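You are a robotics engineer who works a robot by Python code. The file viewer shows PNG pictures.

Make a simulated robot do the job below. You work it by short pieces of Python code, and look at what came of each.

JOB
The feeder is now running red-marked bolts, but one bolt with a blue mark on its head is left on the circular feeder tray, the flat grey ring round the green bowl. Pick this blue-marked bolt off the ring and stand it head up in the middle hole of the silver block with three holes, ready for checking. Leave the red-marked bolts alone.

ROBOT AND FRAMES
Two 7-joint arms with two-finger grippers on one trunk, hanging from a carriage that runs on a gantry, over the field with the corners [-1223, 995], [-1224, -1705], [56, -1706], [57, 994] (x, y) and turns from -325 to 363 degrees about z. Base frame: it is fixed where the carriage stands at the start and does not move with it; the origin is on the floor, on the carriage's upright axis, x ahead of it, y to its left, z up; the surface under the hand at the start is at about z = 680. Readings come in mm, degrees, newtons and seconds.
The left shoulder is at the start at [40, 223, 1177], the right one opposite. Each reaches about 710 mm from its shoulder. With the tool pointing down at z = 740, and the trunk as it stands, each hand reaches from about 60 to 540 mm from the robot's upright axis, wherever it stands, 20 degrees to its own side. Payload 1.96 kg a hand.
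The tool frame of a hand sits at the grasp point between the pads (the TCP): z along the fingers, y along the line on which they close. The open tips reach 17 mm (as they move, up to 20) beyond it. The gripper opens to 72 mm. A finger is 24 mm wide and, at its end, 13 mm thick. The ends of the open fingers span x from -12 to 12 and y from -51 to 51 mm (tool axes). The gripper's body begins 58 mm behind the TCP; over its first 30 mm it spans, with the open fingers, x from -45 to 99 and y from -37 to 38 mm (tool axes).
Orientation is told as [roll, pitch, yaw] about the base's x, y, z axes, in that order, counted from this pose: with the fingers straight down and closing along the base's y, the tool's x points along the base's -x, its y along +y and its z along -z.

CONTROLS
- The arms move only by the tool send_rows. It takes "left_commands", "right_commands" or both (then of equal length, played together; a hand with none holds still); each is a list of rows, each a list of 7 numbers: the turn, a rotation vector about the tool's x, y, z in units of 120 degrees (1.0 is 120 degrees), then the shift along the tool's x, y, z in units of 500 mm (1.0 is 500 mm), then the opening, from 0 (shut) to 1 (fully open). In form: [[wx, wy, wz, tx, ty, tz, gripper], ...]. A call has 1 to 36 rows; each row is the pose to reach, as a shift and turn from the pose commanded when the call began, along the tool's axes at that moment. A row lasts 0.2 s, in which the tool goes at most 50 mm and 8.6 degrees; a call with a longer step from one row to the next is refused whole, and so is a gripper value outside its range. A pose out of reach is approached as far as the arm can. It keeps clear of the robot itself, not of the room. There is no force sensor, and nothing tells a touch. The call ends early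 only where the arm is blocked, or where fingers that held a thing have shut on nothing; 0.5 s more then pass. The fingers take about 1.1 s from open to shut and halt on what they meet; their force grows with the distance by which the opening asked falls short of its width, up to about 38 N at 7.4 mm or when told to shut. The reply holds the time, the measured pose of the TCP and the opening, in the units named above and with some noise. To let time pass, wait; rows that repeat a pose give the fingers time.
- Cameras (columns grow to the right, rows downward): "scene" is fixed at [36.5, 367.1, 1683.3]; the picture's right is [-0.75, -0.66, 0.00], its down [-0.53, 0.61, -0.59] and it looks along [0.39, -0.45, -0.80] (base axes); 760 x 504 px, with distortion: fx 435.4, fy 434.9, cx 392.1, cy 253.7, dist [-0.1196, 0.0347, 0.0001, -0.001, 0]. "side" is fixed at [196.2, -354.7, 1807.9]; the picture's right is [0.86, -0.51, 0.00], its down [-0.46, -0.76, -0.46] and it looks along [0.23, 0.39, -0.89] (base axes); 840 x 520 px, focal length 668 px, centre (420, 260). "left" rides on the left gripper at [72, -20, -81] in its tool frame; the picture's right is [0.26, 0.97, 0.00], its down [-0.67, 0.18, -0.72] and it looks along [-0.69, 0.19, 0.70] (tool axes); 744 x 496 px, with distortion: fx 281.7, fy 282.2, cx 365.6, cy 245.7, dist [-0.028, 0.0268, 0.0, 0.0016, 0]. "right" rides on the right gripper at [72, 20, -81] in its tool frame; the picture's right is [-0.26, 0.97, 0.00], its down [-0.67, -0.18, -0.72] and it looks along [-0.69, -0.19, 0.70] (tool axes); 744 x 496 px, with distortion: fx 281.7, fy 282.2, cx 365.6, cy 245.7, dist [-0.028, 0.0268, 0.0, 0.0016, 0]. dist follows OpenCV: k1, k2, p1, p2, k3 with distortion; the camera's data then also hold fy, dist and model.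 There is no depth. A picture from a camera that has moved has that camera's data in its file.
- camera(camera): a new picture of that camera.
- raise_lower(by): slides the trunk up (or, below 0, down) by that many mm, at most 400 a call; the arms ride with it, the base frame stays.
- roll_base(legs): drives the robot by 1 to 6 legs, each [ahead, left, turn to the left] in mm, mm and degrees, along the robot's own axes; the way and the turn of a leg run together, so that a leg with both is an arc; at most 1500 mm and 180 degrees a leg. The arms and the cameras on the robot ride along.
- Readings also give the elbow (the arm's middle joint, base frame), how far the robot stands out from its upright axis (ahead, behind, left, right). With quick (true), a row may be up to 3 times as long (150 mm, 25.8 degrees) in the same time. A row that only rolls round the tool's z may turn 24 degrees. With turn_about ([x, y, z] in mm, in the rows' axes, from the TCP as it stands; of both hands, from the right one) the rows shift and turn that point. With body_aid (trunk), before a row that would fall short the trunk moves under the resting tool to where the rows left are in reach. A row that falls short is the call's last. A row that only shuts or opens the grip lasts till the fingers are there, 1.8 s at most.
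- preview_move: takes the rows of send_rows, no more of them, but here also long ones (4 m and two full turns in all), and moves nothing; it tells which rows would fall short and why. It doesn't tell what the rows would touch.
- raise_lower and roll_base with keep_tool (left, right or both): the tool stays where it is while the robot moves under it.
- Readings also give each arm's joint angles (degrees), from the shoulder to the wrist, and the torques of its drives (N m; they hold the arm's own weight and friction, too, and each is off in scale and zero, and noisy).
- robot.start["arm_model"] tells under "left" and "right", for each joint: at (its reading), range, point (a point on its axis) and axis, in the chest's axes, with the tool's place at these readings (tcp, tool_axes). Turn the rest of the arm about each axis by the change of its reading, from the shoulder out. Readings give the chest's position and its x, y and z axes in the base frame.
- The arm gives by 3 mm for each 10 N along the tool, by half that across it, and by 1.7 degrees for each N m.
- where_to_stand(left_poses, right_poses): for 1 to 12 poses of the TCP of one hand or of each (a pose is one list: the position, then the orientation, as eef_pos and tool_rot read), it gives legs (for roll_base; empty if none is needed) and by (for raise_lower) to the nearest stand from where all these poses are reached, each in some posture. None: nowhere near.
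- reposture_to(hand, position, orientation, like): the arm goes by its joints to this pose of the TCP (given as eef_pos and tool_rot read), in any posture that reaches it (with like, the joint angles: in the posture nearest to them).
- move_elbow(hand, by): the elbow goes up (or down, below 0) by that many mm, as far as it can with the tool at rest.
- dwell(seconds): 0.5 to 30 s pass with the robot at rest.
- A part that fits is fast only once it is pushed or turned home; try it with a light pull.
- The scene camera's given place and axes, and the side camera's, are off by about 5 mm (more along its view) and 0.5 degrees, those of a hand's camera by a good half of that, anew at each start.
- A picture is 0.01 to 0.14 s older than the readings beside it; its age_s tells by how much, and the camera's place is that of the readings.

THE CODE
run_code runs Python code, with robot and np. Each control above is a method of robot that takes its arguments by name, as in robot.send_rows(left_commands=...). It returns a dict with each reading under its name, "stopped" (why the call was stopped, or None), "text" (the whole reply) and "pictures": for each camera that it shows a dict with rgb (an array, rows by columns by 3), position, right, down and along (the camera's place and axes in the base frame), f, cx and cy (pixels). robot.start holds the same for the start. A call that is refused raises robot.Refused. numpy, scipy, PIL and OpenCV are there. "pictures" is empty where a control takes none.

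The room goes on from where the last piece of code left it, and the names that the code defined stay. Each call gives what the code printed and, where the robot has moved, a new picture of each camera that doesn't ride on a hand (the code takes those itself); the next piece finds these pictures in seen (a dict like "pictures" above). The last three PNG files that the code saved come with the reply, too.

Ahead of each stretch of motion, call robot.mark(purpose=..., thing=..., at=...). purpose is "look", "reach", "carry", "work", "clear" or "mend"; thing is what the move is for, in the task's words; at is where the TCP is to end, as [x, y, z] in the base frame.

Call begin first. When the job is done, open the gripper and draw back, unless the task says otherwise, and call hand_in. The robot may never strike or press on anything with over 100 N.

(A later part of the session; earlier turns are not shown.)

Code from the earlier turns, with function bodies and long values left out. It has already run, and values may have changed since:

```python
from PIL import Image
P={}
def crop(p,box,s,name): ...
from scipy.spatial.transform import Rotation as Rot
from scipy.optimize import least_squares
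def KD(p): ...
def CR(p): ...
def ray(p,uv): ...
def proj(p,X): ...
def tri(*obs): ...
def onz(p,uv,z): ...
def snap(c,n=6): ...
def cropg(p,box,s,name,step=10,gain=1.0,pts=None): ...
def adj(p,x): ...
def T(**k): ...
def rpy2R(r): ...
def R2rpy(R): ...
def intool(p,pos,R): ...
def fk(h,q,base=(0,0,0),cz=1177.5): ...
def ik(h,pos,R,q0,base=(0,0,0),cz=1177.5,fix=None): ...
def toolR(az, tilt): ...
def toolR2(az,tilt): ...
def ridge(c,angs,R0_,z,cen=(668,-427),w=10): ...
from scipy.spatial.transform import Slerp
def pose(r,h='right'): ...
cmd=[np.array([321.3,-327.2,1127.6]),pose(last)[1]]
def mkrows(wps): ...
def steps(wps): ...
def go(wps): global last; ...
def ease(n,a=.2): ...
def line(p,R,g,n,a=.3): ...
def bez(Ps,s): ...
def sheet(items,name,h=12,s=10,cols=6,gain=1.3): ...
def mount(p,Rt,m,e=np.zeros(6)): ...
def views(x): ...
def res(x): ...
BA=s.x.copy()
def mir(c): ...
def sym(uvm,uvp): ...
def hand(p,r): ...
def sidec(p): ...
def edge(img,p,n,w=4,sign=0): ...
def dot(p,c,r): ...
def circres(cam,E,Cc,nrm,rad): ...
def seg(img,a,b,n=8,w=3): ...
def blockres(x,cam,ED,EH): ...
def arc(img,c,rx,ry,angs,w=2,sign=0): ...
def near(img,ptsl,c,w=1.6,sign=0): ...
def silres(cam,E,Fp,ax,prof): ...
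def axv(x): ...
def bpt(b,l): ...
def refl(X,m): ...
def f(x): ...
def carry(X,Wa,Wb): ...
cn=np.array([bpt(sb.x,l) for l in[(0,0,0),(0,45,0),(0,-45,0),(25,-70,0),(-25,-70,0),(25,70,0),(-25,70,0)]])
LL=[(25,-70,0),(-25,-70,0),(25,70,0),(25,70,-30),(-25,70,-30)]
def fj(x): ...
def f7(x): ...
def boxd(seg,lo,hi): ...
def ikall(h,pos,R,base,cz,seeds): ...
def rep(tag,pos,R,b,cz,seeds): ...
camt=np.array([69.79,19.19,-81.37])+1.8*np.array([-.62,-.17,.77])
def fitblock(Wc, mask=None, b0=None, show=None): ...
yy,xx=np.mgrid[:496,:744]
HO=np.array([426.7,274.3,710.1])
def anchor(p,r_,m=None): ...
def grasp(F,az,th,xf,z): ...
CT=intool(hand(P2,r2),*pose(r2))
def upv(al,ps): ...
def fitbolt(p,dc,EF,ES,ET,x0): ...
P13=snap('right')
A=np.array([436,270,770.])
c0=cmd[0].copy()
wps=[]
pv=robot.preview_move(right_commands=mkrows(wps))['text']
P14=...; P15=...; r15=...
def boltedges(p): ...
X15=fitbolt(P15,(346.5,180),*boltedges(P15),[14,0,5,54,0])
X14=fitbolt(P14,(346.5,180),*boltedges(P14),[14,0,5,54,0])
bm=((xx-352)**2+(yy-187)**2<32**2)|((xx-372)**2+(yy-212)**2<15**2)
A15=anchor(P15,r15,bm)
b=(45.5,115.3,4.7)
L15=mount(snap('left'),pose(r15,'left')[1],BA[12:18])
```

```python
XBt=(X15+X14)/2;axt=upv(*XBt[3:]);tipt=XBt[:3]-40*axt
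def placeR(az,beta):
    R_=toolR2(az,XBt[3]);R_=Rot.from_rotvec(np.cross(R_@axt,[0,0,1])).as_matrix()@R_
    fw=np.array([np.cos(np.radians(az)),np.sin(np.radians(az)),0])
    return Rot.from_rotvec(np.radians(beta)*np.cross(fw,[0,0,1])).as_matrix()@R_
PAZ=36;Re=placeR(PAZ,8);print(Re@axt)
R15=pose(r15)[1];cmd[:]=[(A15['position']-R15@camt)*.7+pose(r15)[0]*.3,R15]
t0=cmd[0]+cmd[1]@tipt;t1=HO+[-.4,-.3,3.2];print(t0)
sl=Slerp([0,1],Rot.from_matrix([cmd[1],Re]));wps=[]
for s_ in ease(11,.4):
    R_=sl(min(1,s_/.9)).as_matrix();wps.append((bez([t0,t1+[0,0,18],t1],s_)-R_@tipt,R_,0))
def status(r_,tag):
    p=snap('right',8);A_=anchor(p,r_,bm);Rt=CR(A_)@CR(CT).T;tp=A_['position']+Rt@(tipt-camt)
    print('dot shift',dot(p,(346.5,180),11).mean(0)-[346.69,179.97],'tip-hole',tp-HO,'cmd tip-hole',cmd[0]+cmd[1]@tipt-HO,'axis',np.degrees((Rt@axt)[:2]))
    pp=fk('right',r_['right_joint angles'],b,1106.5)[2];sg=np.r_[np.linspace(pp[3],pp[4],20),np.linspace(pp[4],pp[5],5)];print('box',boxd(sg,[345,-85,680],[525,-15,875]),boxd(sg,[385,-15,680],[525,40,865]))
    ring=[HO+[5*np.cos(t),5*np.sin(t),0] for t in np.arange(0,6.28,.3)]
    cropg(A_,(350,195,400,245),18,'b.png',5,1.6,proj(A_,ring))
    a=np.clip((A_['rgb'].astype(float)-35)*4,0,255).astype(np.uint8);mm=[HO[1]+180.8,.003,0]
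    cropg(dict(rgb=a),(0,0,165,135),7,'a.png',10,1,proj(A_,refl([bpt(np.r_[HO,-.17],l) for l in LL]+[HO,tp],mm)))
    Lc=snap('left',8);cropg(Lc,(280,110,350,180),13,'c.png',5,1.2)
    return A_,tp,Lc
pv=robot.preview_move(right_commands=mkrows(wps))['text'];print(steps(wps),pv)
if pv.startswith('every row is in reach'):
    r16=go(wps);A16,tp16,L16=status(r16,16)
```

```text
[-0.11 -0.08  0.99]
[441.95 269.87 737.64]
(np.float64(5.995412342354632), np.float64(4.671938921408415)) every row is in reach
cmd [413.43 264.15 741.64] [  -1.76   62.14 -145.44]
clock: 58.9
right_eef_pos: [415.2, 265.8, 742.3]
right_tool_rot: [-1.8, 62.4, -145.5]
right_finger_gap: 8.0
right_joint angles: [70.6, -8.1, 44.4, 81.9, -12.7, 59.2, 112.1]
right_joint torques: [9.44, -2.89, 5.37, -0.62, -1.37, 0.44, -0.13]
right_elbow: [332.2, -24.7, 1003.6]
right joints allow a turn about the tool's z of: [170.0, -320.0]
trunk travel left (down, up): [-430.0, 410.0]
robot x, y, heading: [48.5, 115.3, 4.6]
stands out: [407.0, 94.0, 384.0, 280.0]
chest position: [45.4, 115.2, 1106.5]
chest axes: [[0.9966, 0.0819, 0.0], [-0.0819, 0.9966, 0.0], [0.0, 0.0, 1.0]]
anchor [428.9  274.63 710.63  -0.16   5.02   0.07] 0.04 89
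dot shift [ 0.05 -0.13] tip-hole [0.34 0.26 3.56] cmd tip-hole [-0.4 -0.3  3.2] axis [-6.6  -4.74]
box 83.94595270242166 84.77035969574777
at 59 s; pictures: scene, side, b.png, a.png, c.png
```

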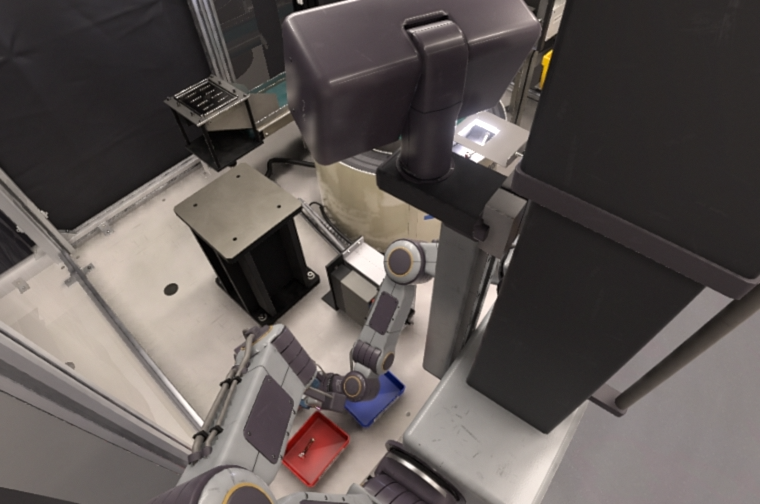

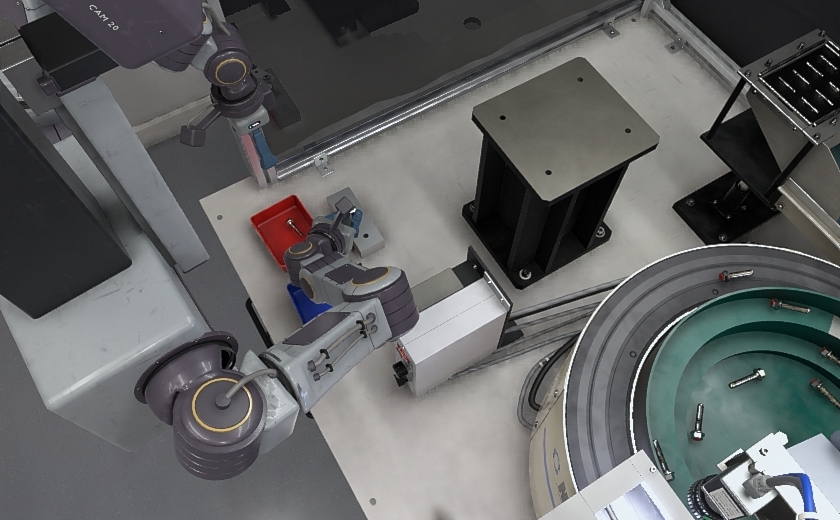

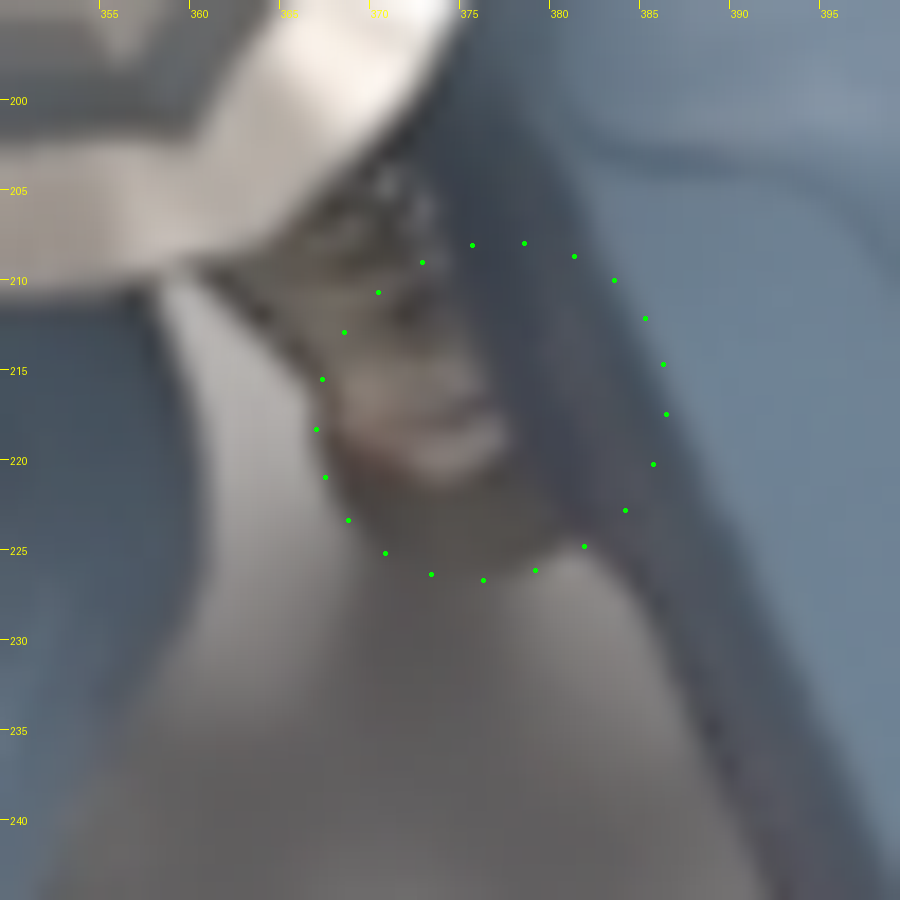

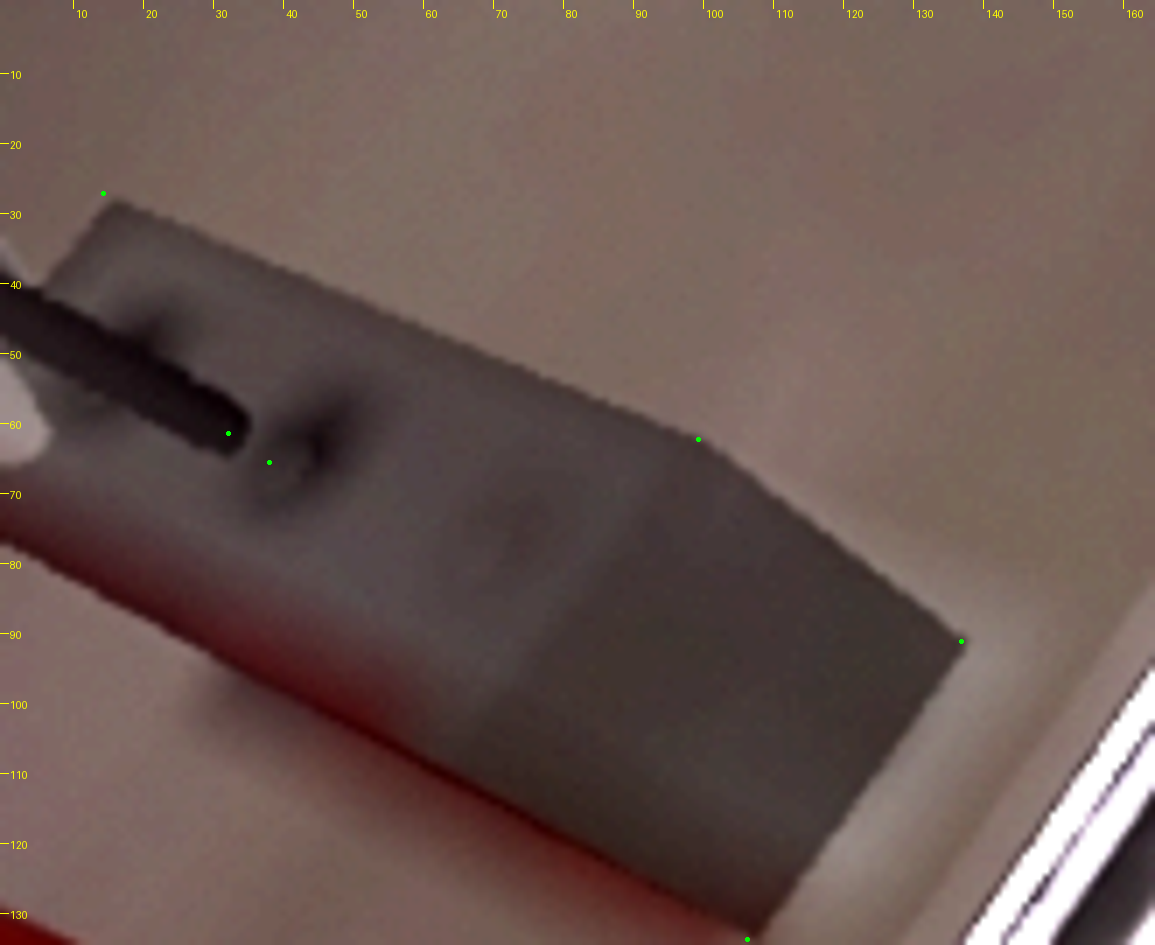

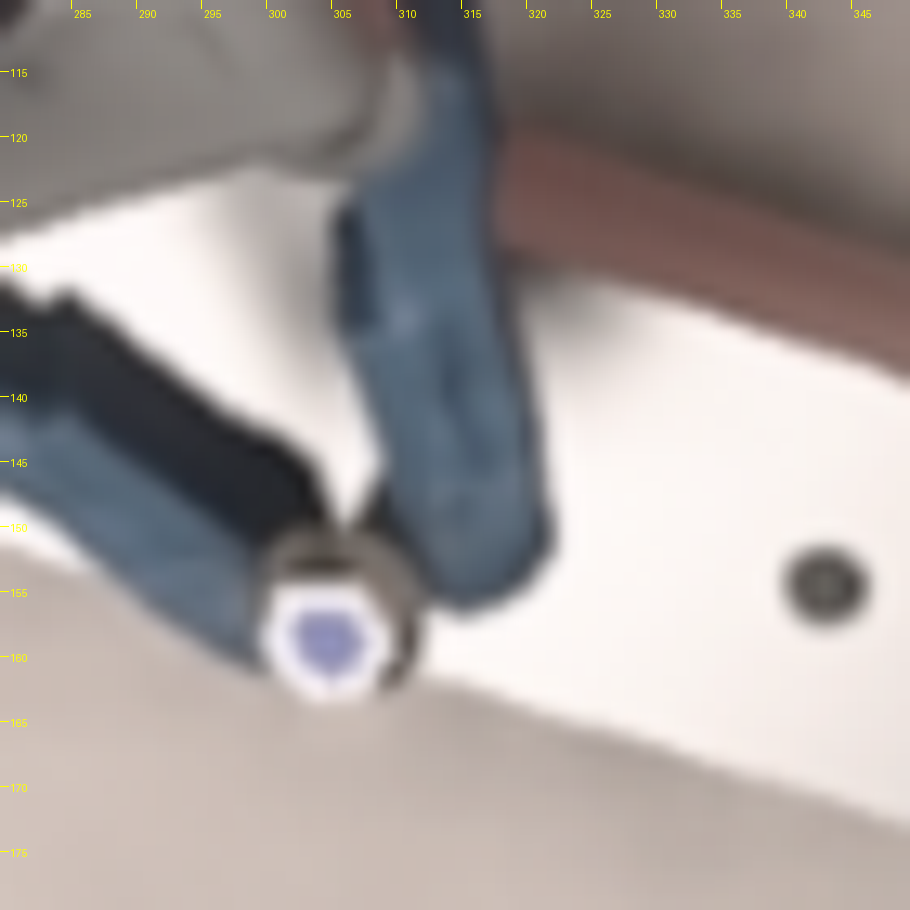

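```python
def blob(p,c,r):
    g=p['rgb'].mean(2);E=arc(g,c,r,r,np.arange(0,360,20),1.8,1);return E.mean(0)
h2=blob(L15,(312.4,144.3),3.2);h3=blob(L15,(343,154.5),3.2);h3b=blob(L16,(343,154.5),3.2);print(h2,h3,h3b)
sL=least_squares(lambda x:np.r_[(proj(adj(L15,x),[HO,HO+[.13,45,0]])-np.array([h2,h3])-(h3b-h3)).ravel()/.1,x[:3]/2.5,x[3:]/.3],np.zeros(6));AL=adj(L15,sL.x);print(sL.x)
a=L16['rgb'].astype(float);w=np.clip(a[...,2]-a[...,0]-8,0,None)*((xx-304.8)**2+(yy-158.8)**2<4.2**2);dl=np.array([(w*xx).sum(),(w*yy).sum()])/w.sum()
dl2=arc(a[...,0],(304.8,158.8),2.8,2.8,np.arange(0,360,20),1.3,1).mean(0)
Rt=CR(A16)@CR(CT).T;dw=A16['position']+Rt@(XBt[:3]+7.7*axt-camt)
print(dl,dl2,proj(AL,dw),dw,tri((AL,(dl+dl2)/2),(A16,proj(A16,dw)[0])))
g=A16['rgb'].mean(2)
Ea=seg(g,(9,42.7),(30,55),8,2);Eb=seg(g,(8,51.5),(28,63),8,2)
Bx=seg(g,(25,31.7),(92,59),12,2);Bm=seg(g,(5,79.3),(95,127),12,2)
def f(m): return np.r_[[onz_(uv,m)[0]-HO[0]-25 for uv in Bx],[onz_(uv,m)[0]-HO[0]+25 for uv in Bm[:7]],(proj(A16,refl([bpt(np.r_[HO,-.17],l) for l in[LL[0],LL[3],LL[4]]],m))-[(15.5,27.7),(137.8,91.7),(107.3,134)]).ravel()*.7]
def onz_(uv,m,z=HO[2]):
    o,d=ray(A16,uv);o2,p2=refl([o,o+d*300],m);d=p2-o2;return o2+d*(z-o2[2])/d[2]
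sm2=least_squares(f,[455.1,.003,0]);print(sm2.x,sm2.fun.std())
axw=Rt@axt;U=proj(A16,refl([tp16,tp16+25*axw],sm2.x));n=np.array([-(U[1]-U[0])[1],(U[1]-U[0])[0]]);n/=np.linalg.norm(n)
print('edges about predicted axis (px, + = +x)',(Ea-U[0])@n,(Eb-U[0])@n,(proj(A16,refl(tp16+[1,0,0],sm2.x))[0]-U[0])@n)
```

```text
[312.27 144.37] [343.   154.51] [343.03 154.56]
[-0.04  1.49  0.42  0.1  -0.02  0.16]
[304.75 158.88] [304.78 158.85] [[305.11 158.52]] [421.55 270.61 760.88] (array([421.46, 270.25, 761.71]), array([0.19, 0.19]))
[453.45   0.     0.  ] 0.4591162104875491
edges about predicted axis (px, + = +x) [5.   5.1  4.86 5.6  5.16 5.03 4.72 4.81] [-4.07 -3.7  -3.85 -3.8  -3.88 -3.86 -3.72 -3.92] 1.1116490564449713
at 59 s; pictures: none, as the robot has not moved
```

```python
c0=cmd[0].copy()
r17=go([(c0+[-.6,-.3,-dz],Re,0) for dz in(1,2.3,3.5,4.6,5.4)]);A17,tp17,L17=status(r17,17)
```

```text
cmd [412.83 263.85 736.24] [  -1.76   62.14 -145.44]
clock: 60.1
right_eef_pos: [413.3, 264.7, 736.0]
right_tool_rot: [-1.6, 62.1, -145.3]
right_finger_gap: 8.0
right_joint angles: [69.8, -8.7, 43.5, 80.7, -13.3, 59.0, 112.2]
right_joint torques: [9.49, -2.84, 5.18, -0.58, -1.39, 0.37, -0.11]
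right_elbow: [329.3, -25.8, 999.3]
right joints allow a turn about the tool's z of: [170.0, -320.0]
trunk travel left (down, up): [-430.0, 410.0]
robot x, y, heading: [48.5, 115.3, 4.6]
stands out: [406.0, 94.0, 385.0, 281.0]
chest position: [45.5, 115.3, 1106.5]
chest axes: [[0.9966, 0.0819, 0.0], [-0.0819, 0.9966, 0.0], [0.0, 0.0, 1.0]]
anchor [427.46 275.06 711.5   -0.14   5.01   0.03] 0.03 101
dot shift [ 0.05 -0.15] tip-hole [-0.73 -0.03 -2.21] cmd tip-hole [-1.  -0.6 -2.2] axis [-6.55 -4.77]
box 82.41514128438766 84.61490124763067
at 60 s; pictures: scene, side, b.png, a.png, c.png
```

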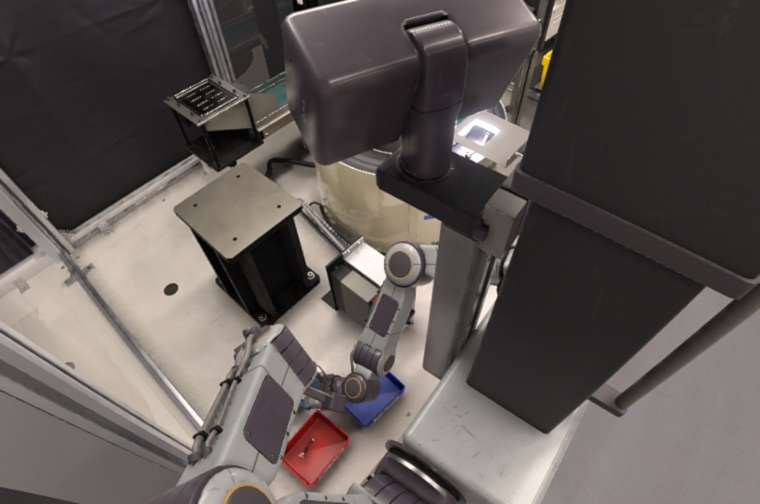

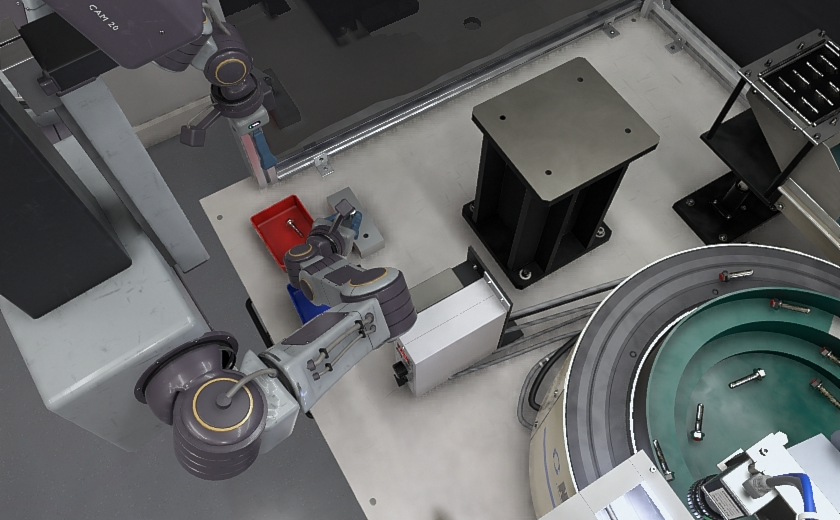

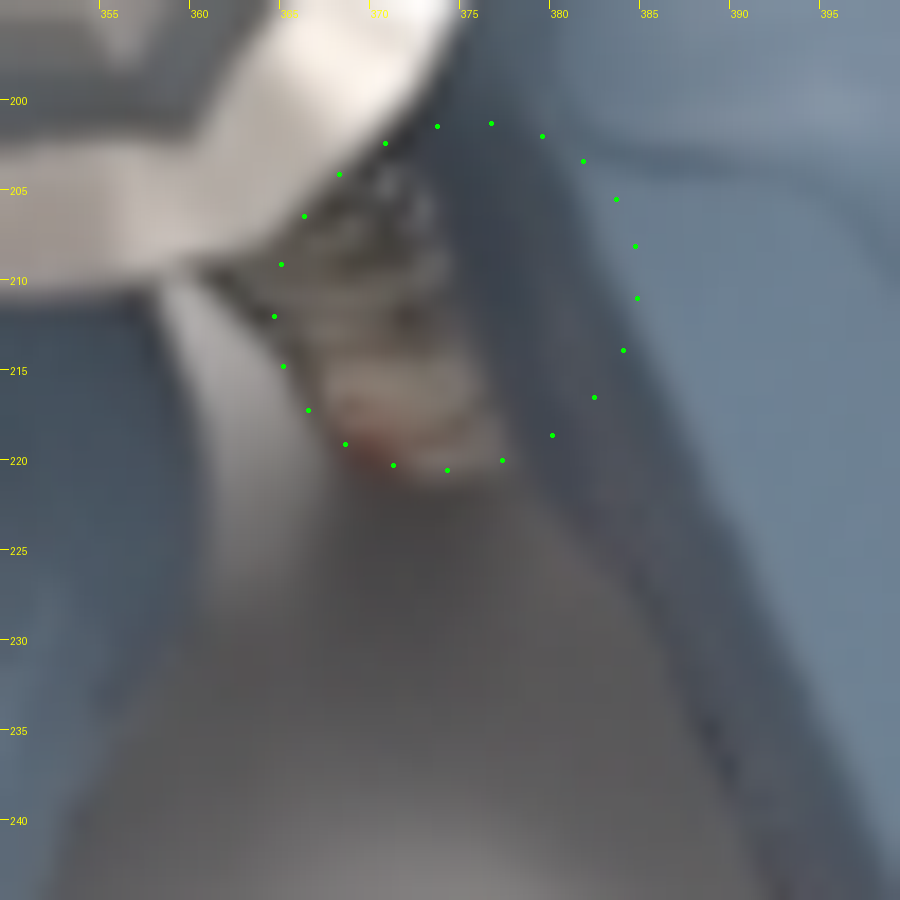

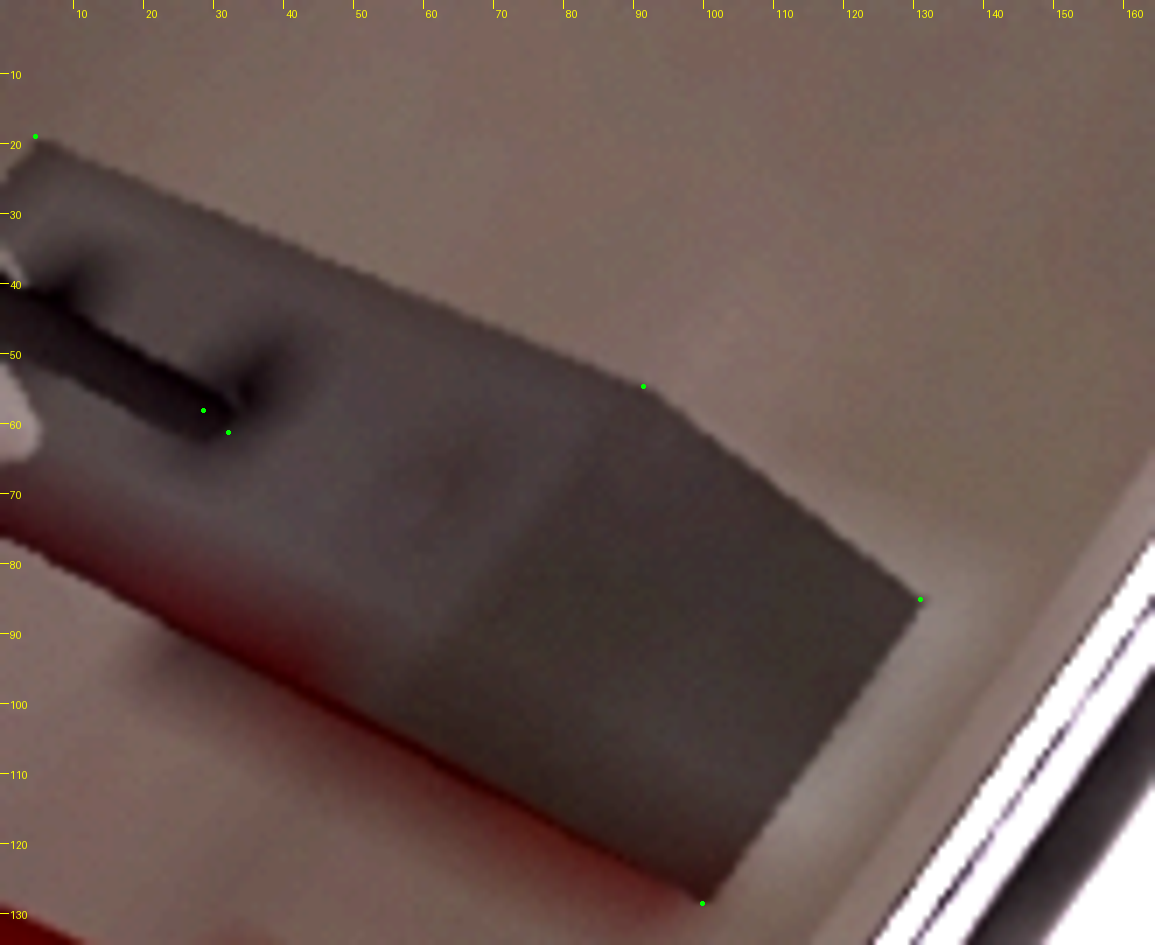

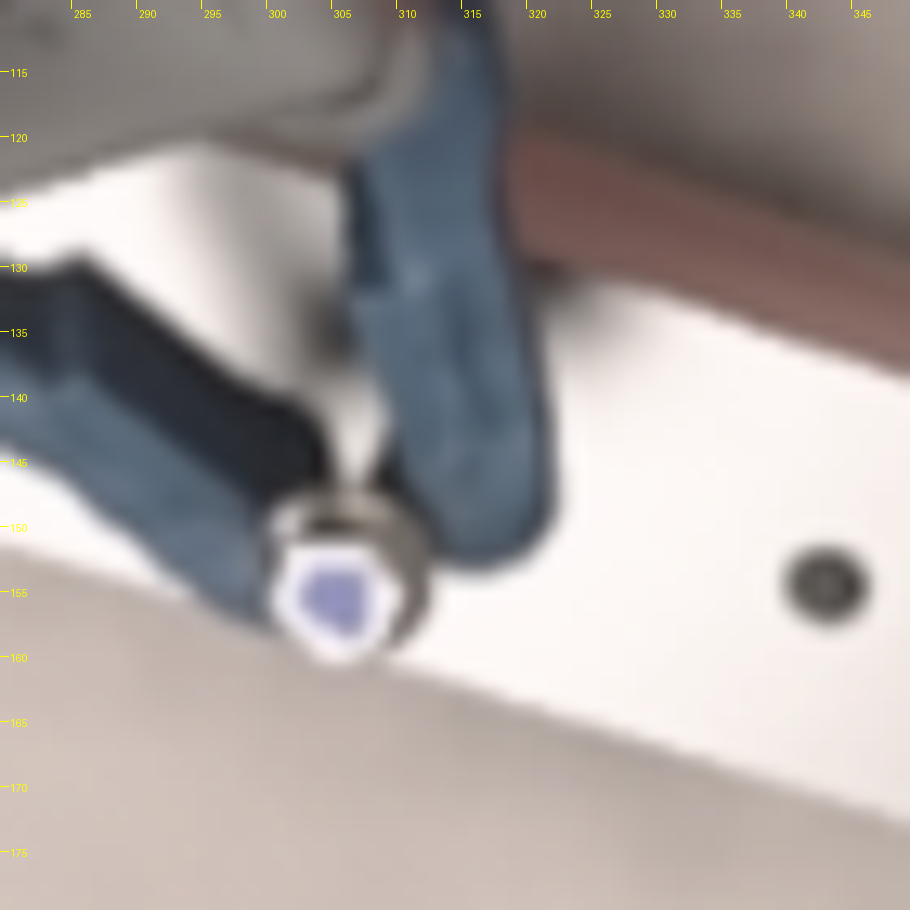

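```python
t0=cmd[0]+cmd[1]@tipt;t1=t0+[.5,0,-3.8];wps=[]
for s_ in ease(6,.3):
    R_=placeR(PAZ,8-6.5*s_);wps.append((t0+(t1-t0)*s_-R_@tipt,R_,0))
r18=go(wps);A18,tp18,L18=status(r18,18)
```

```text
cmd [416.01 265.8  734.09] [  -1.47   55.65 -145.19]
clock: 61.7
right_eef_pos: [415.5, 265.2, 733.4]
right_tool_rot: [-1.2, 55.8, -144.9]
right_finger_gap: 8.0
right_joint angles: [67.7, -5.2, 53.8, 81.1, -0.7, 55.2, 111.7]
right_joint torques: [9.82, -2.21, 6.23, 0.04, -1.22, 0.26, -0.12]
right_elbow: [331.0, -37.3, 993.7]
right joints allow a turn about the tool's z of: [170.0, -330.0]
trunk travel left (down, up): [-430.0, 410.0]
robot x, y, heading: [48.5, 115.3, 4.6]
stands out: [409.0, 94.0, 385.0, 281.0]
chest position: [45.5, 115.3, 1106.5]
chest axes: [[0.9966, 0.0819, 0.0], [-0.0819, 0.9966, 0.0], [0.0, 0.0, 1.0]]
anchor [428.21 273.61 709.88  -0.11   5.01   0.04] 0.04 102
dot shift [0.17 0.31] tip-hole [-0.71 -0.77 -6.56] cmd tip-hole [-0.5 -0.6 -6. ] axis [-1.55 -0.85]
box 82.64251301717887 84.93403845749377
at 62 s; pictures: scene, side, b.png, a.png, c.png
```

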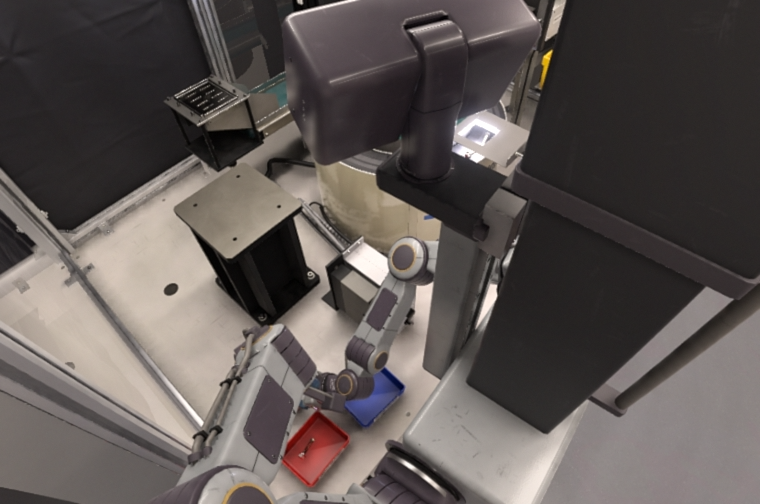

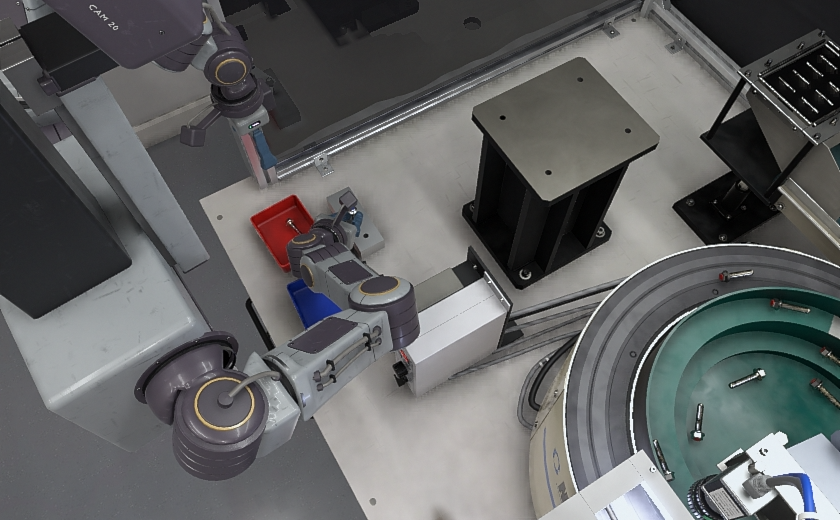

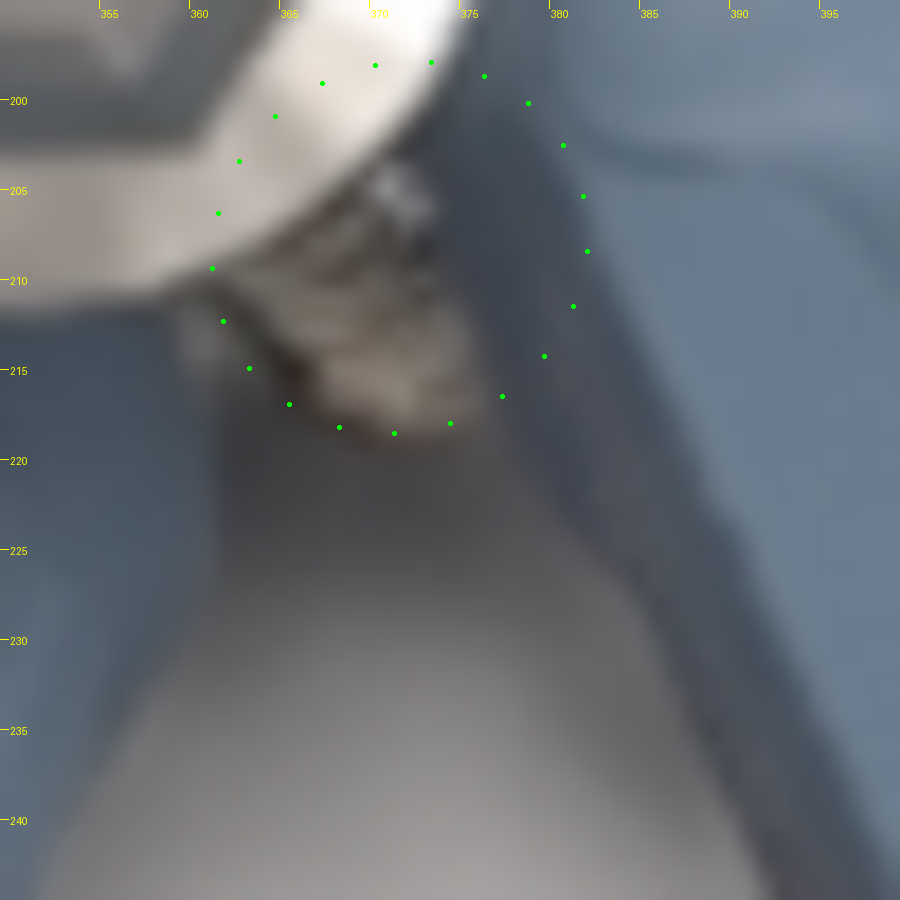

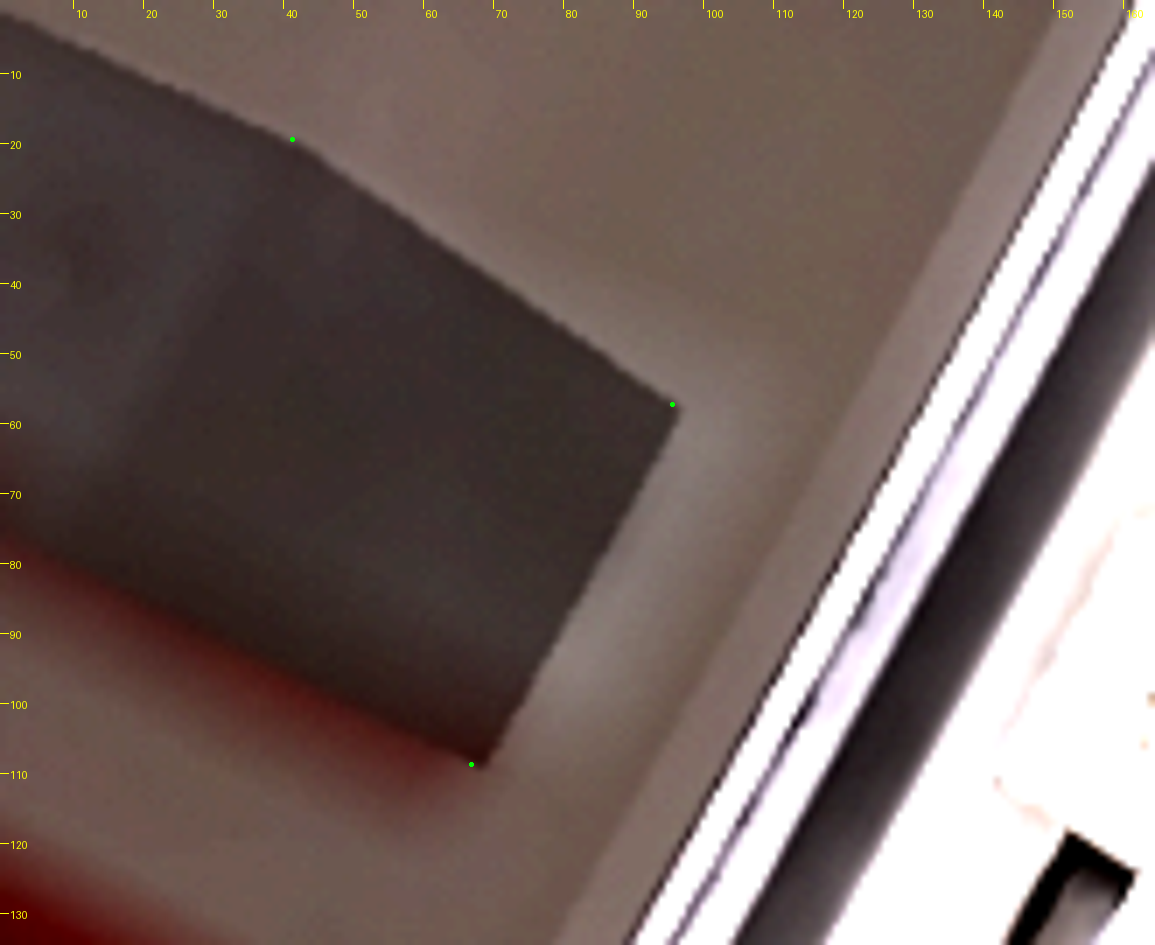

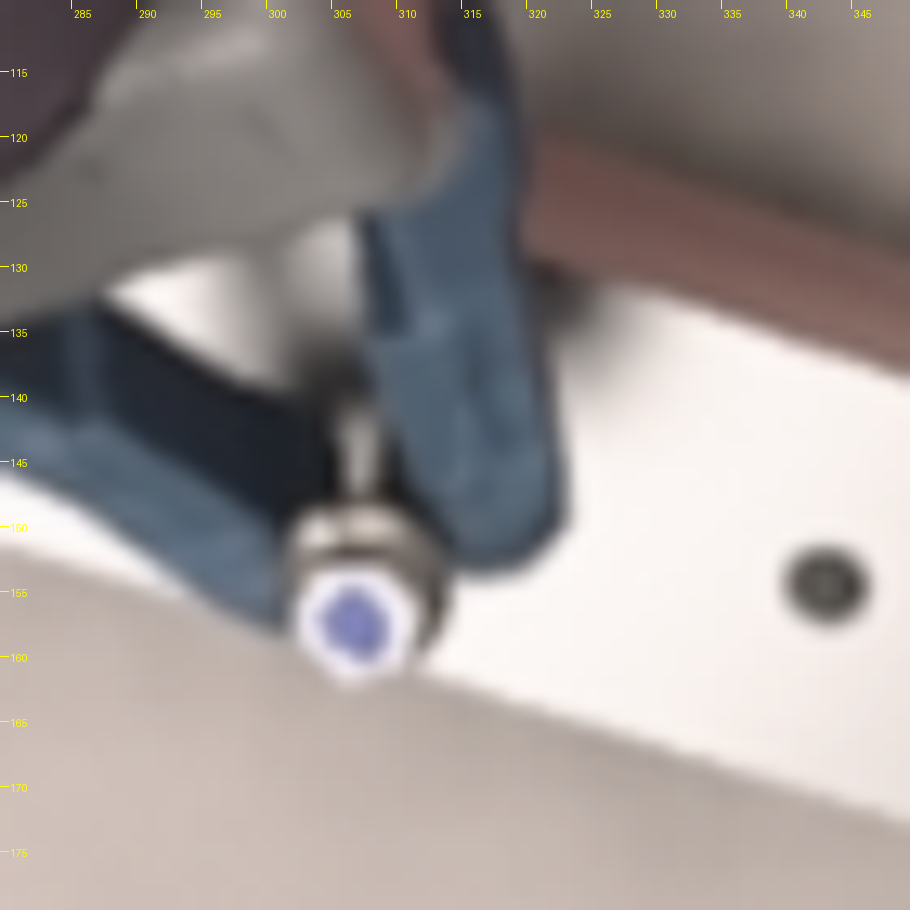

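```python
t0=cmd[0]+cmd[1]@tipt;t1=t0+[.5,.5,-4.3];wps=[]
for s_ in ease(4,.3):
    R_=placeR(PAZ,1.5-1.8*s_);wps.append((t0+(t1-t0)*s_-R_@tipt,R_,0))
r19=go(wps);A19,tp19,L19=status(r19,19)
if not r19['stopped'] and tp19[2]-HO[2]<-9:
    robot.mark(purpose='clear',thing='blue-marked bolt',at=[float(v) for v in cmd[0]])
    r20=go([(cmd[0].copy(),cmd[1].copy(),40/72)])
    P20=snap('right',8);A20=anchor(P20,r20,bm);L20=snap('left',8)
    cropg(A20,(215,105,575,345),4,'a.png',20,1.3);cropg(L20,(270,100,360,190),10,'c.png',5,1.2);cropg(A20,(325,160,405,240),10,'b.png',5,1.3,proj(A20,[HO+[0,0,z] for z in(0,10,20,30)]))
```

```text
cmd [417.28 266.85 730.18] [  -1.4    53.85 -145.14]
clock: 62.8
right_eef_pos: [416.7, 265.8, 729.4]
right_tool_rot: [-1.3, 53.9, -145.0]
right_finger_gap: 8.0
right_joint angles: [66.8, -4.7, 56.3, 80.1, 2.8, 53.5, 111.7]
right_joint torques: [9.75, -2.38, 6.47, 0.17, -1.21, 0.3, -0.06]
right_elbow: [331.1, -39.2, 989.2]
right joints allow a turn about the tool's z of: [170.0, -330.0]
trunk travel left (down, up): [-430.0, 410.0]
robot x, y, heading: [48.5, 115.3, 4.6]
stands out: [410.0, 94.0, 384.0, 282.0]
chest position: [45.5, 115.2, 1106.5]
chest axes: [[0.9966, 0.0819, 0.0], [-0.0819, 0.9966, 0.0], [0.0, 0.0, 1.0]]
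anchor [426.36 275.91 710.62  -0.07   5.02   0.05] 0.04 104
dot shift [0.18 0.3 ] tip-hole [ -0.12  -0.94 -10.5 ] cmd tip-hole [  0.   -0.1 -10.3] axis [0.13 0.21]
box 81.98150891853153 84.02782443158382
cmd [417.28 266.85 730.18] [  -1.4    53.85 -145.14]
clock: 63.8
right_eef_pos: [416.8, 265.8, 729.4]
right_tool_rot: [-1.4, 53.9, -145.0]
right_finger_gap: 39.7
right_joint angles: [66.8, -4.7, 56.4, 80.0, 2.8, 53.5, 111.7]
right_joint torques: [10.3, -2.87, 5.87, 0.31, -1.28, 0.36, -0.09]
right_elbow: [331.1, -39.2, 989.2]
right joints allow a turn about the tool's z of: [170.0, -330.0]
trunk travel left (down, up): [-430.0, 410.0]
robot x, y, heading: [48.5, 115.3, 4.6]
stands out: [420.0, 94.0, 385.0, 282.0]
chest position: [45.5, 115.2, 1106.5]
chest axes: [[0.9966, 0.0819, 0.0], [-0.0819, 0.9966, 0.0], [0.0, 0.0, 1.0]]
anchor [426.33 275.83 710.74  -0.07   5.03   0.05] 0.04 88
at 64 s; pictures: scene, side, a.png, c.png, b.png
```

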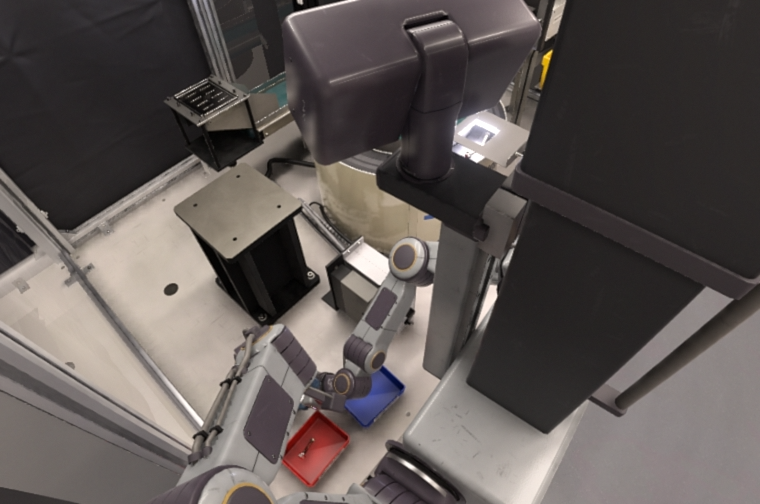

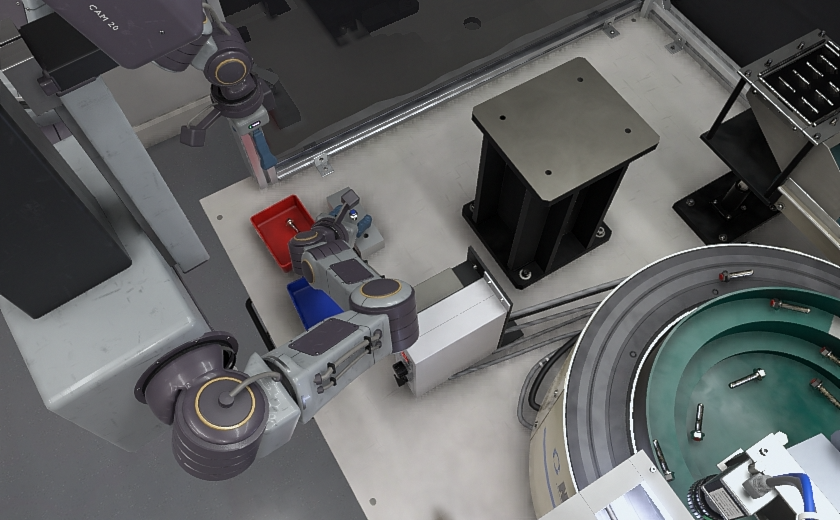

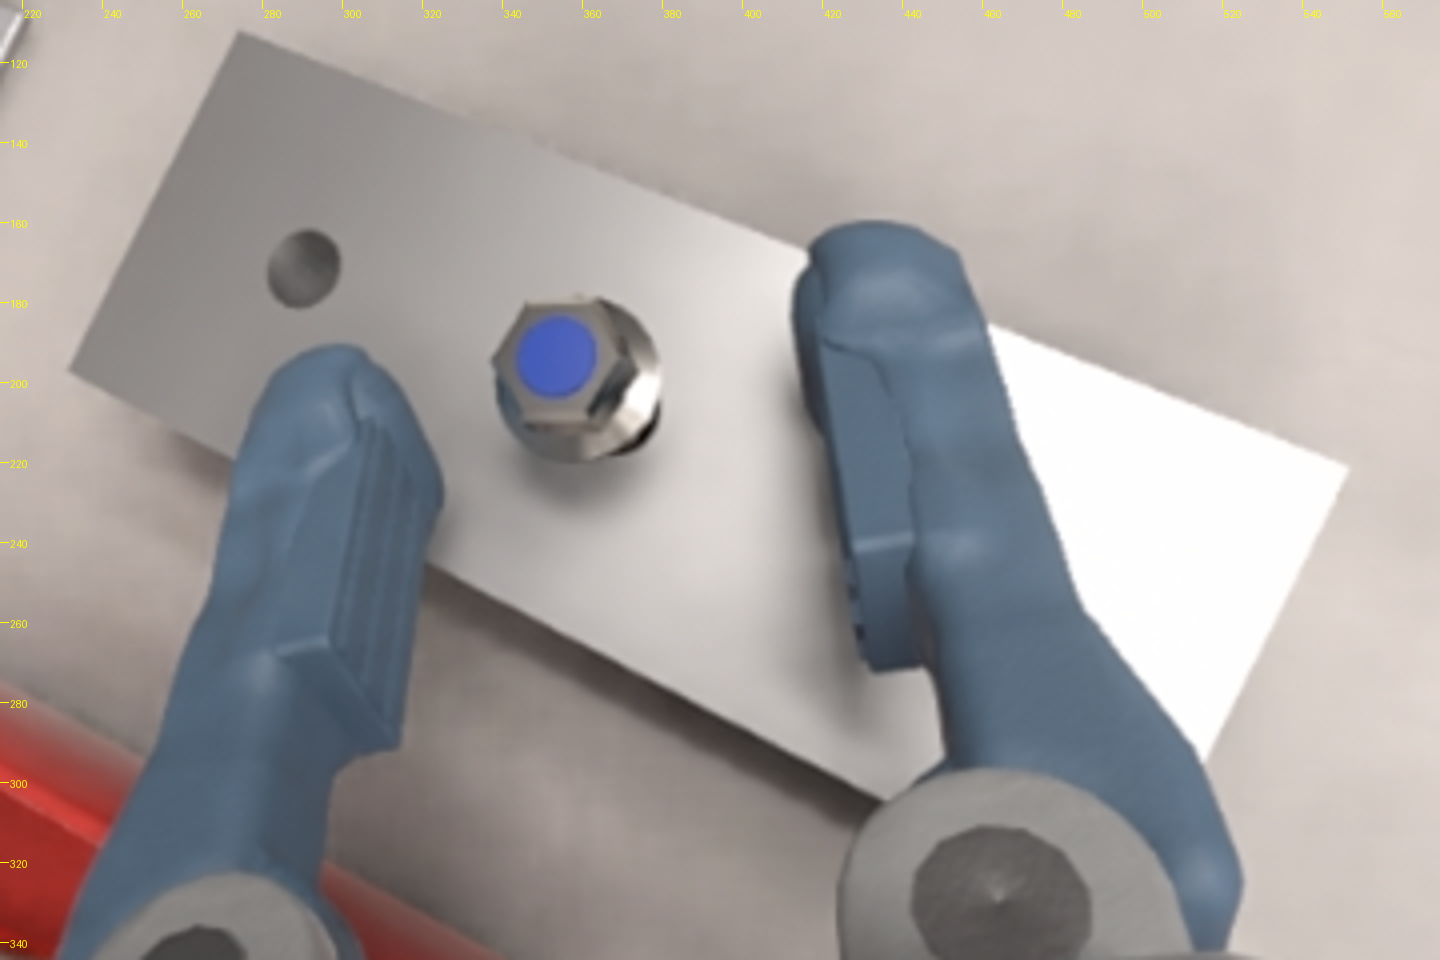

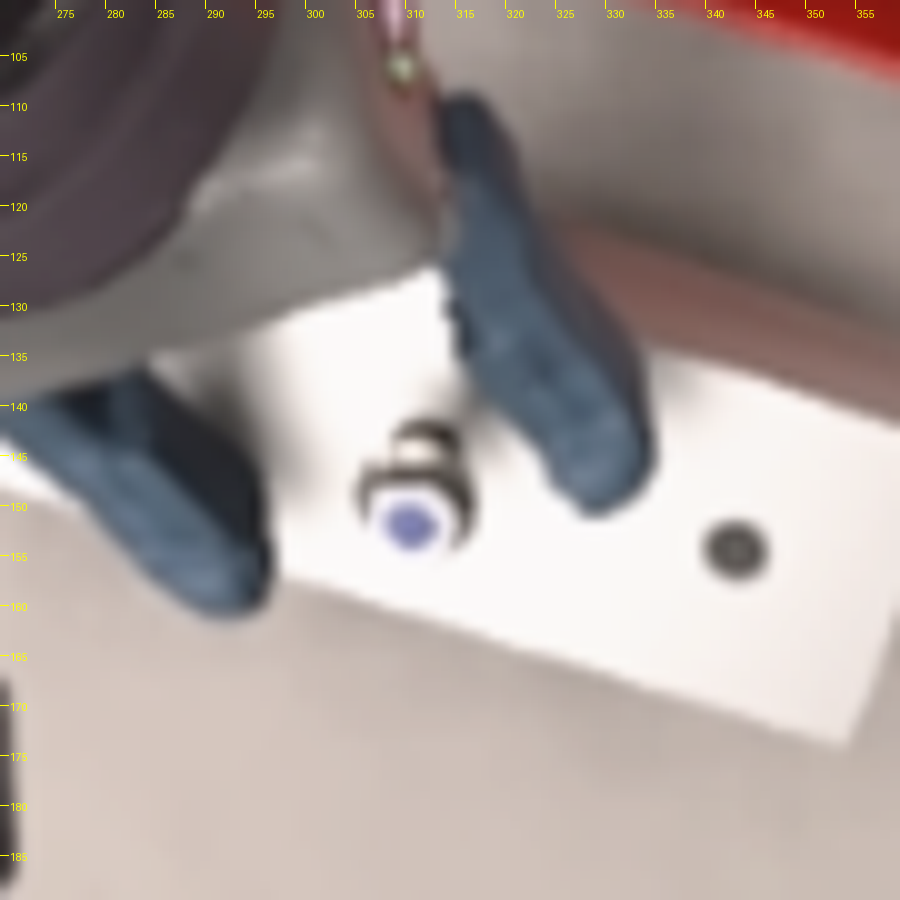

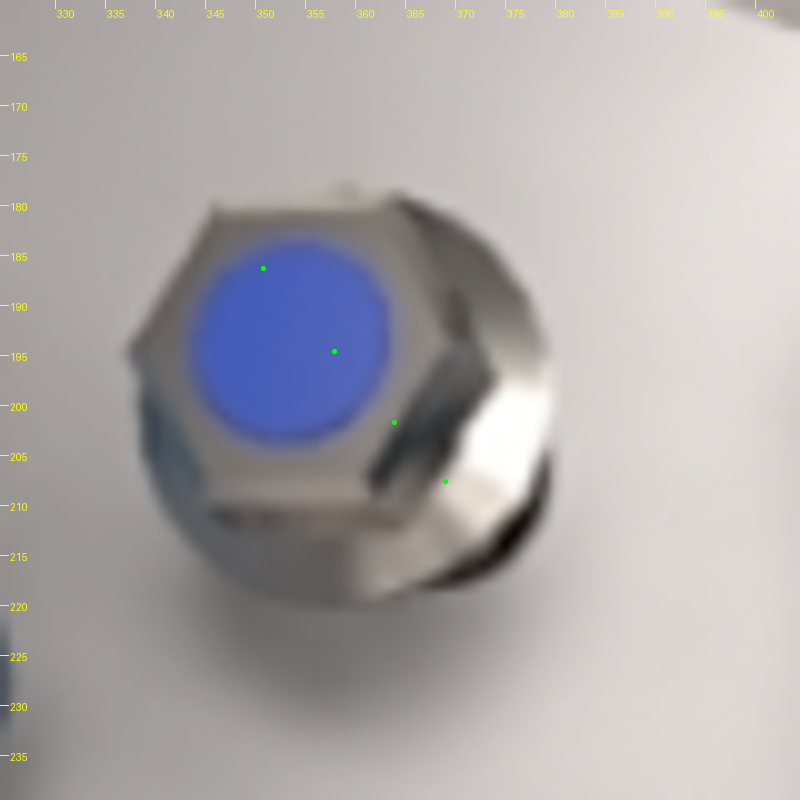

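```python
E=dot(P20,(353.5,193.7),10);D=tri((A20,E.mean(0)),(AL,(310.5,152)));print('dot',D,'above block',D[0]-HO,'depth',47.7-(D[0]-HO)[2])
c0=cmd[0].copy();pe=c0+[-20,-35,90];Rw=cmd[1].copy()
wps=[(bez([c0,c0+[-8,-6,45],pe],s_),Rw,40/72 if s_<.3 else 1) for s_ in ease(8,.35)]
pv=robot.preview_move(right_commands=mkrows(wps))['text'];print(steps(wps),pv)
if pv.startswith('every row is in reach') and D[0][2]-HO[2]<26:
    robot.mark(purpose='clear',thing='blue-marked bolt',at=[float(v) for v in pe])
    r21=go(wps)
    P21=snap('right');L21=snap('left');S21=snap('side',8)
    cropg(P21,(150,60,600,400),3,'a.png',50,1.2);cropg(L21,(220,30,460,210),5,'b.png',20,1.2)
    both=np.concatenate([P['side']['rgb'][160:520,230:840],S21['rgb'][160:520,230:840]],0);Image.fromarray(both).resize((1220,1440),Image.BICUBIC).save('c.png')
```

```text
dot (array([425.8 , 274.72, 733.47]), array([0.01, 0.01])) above block [-0.9   0.42 23.37] depth 24.325677764234072
(np.float64(19.258936360690697), np.float64(0.0)) every row is in reach
cmd [397.28 231.85 820.18] [  -1.4    53.85 -145.14]
clock: 65.8
right_eef_pos: [397.1, 231.8, 818.4]
right_tool_rot: [-1.3, 53.9, -145.0]
right_finger_gap: 71.6
right_joint angles: [70.6, 9.1, 73.7, 106.4, 22.5, 65.3, 114.2]
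right_joint torques: [9.7, -1.34, 7.16, 1.39, -1.06, 0.46, -0.07]
right_elbow: [350.1, -96.6, 1013.8]
right joints allow a turn about the tool's z of: [190.0, -350.0]
trunk travel left (down, up): [-430.0, 410.0]
robot x, y, heading: [48.5, 115.3, 4.6]
stands out: [404.0, 94.0, 385.0, 297.0]
chest position: [45.5, 115.2, 1106.4]
chest axes: [[0.9966, 0.0819, 0.0], [-0.0819, 0.9966, 0.0], [0.0, 0.0, 1.0]]
at 66 s; pictures: scene, side, a.png, b.png, c.png
```

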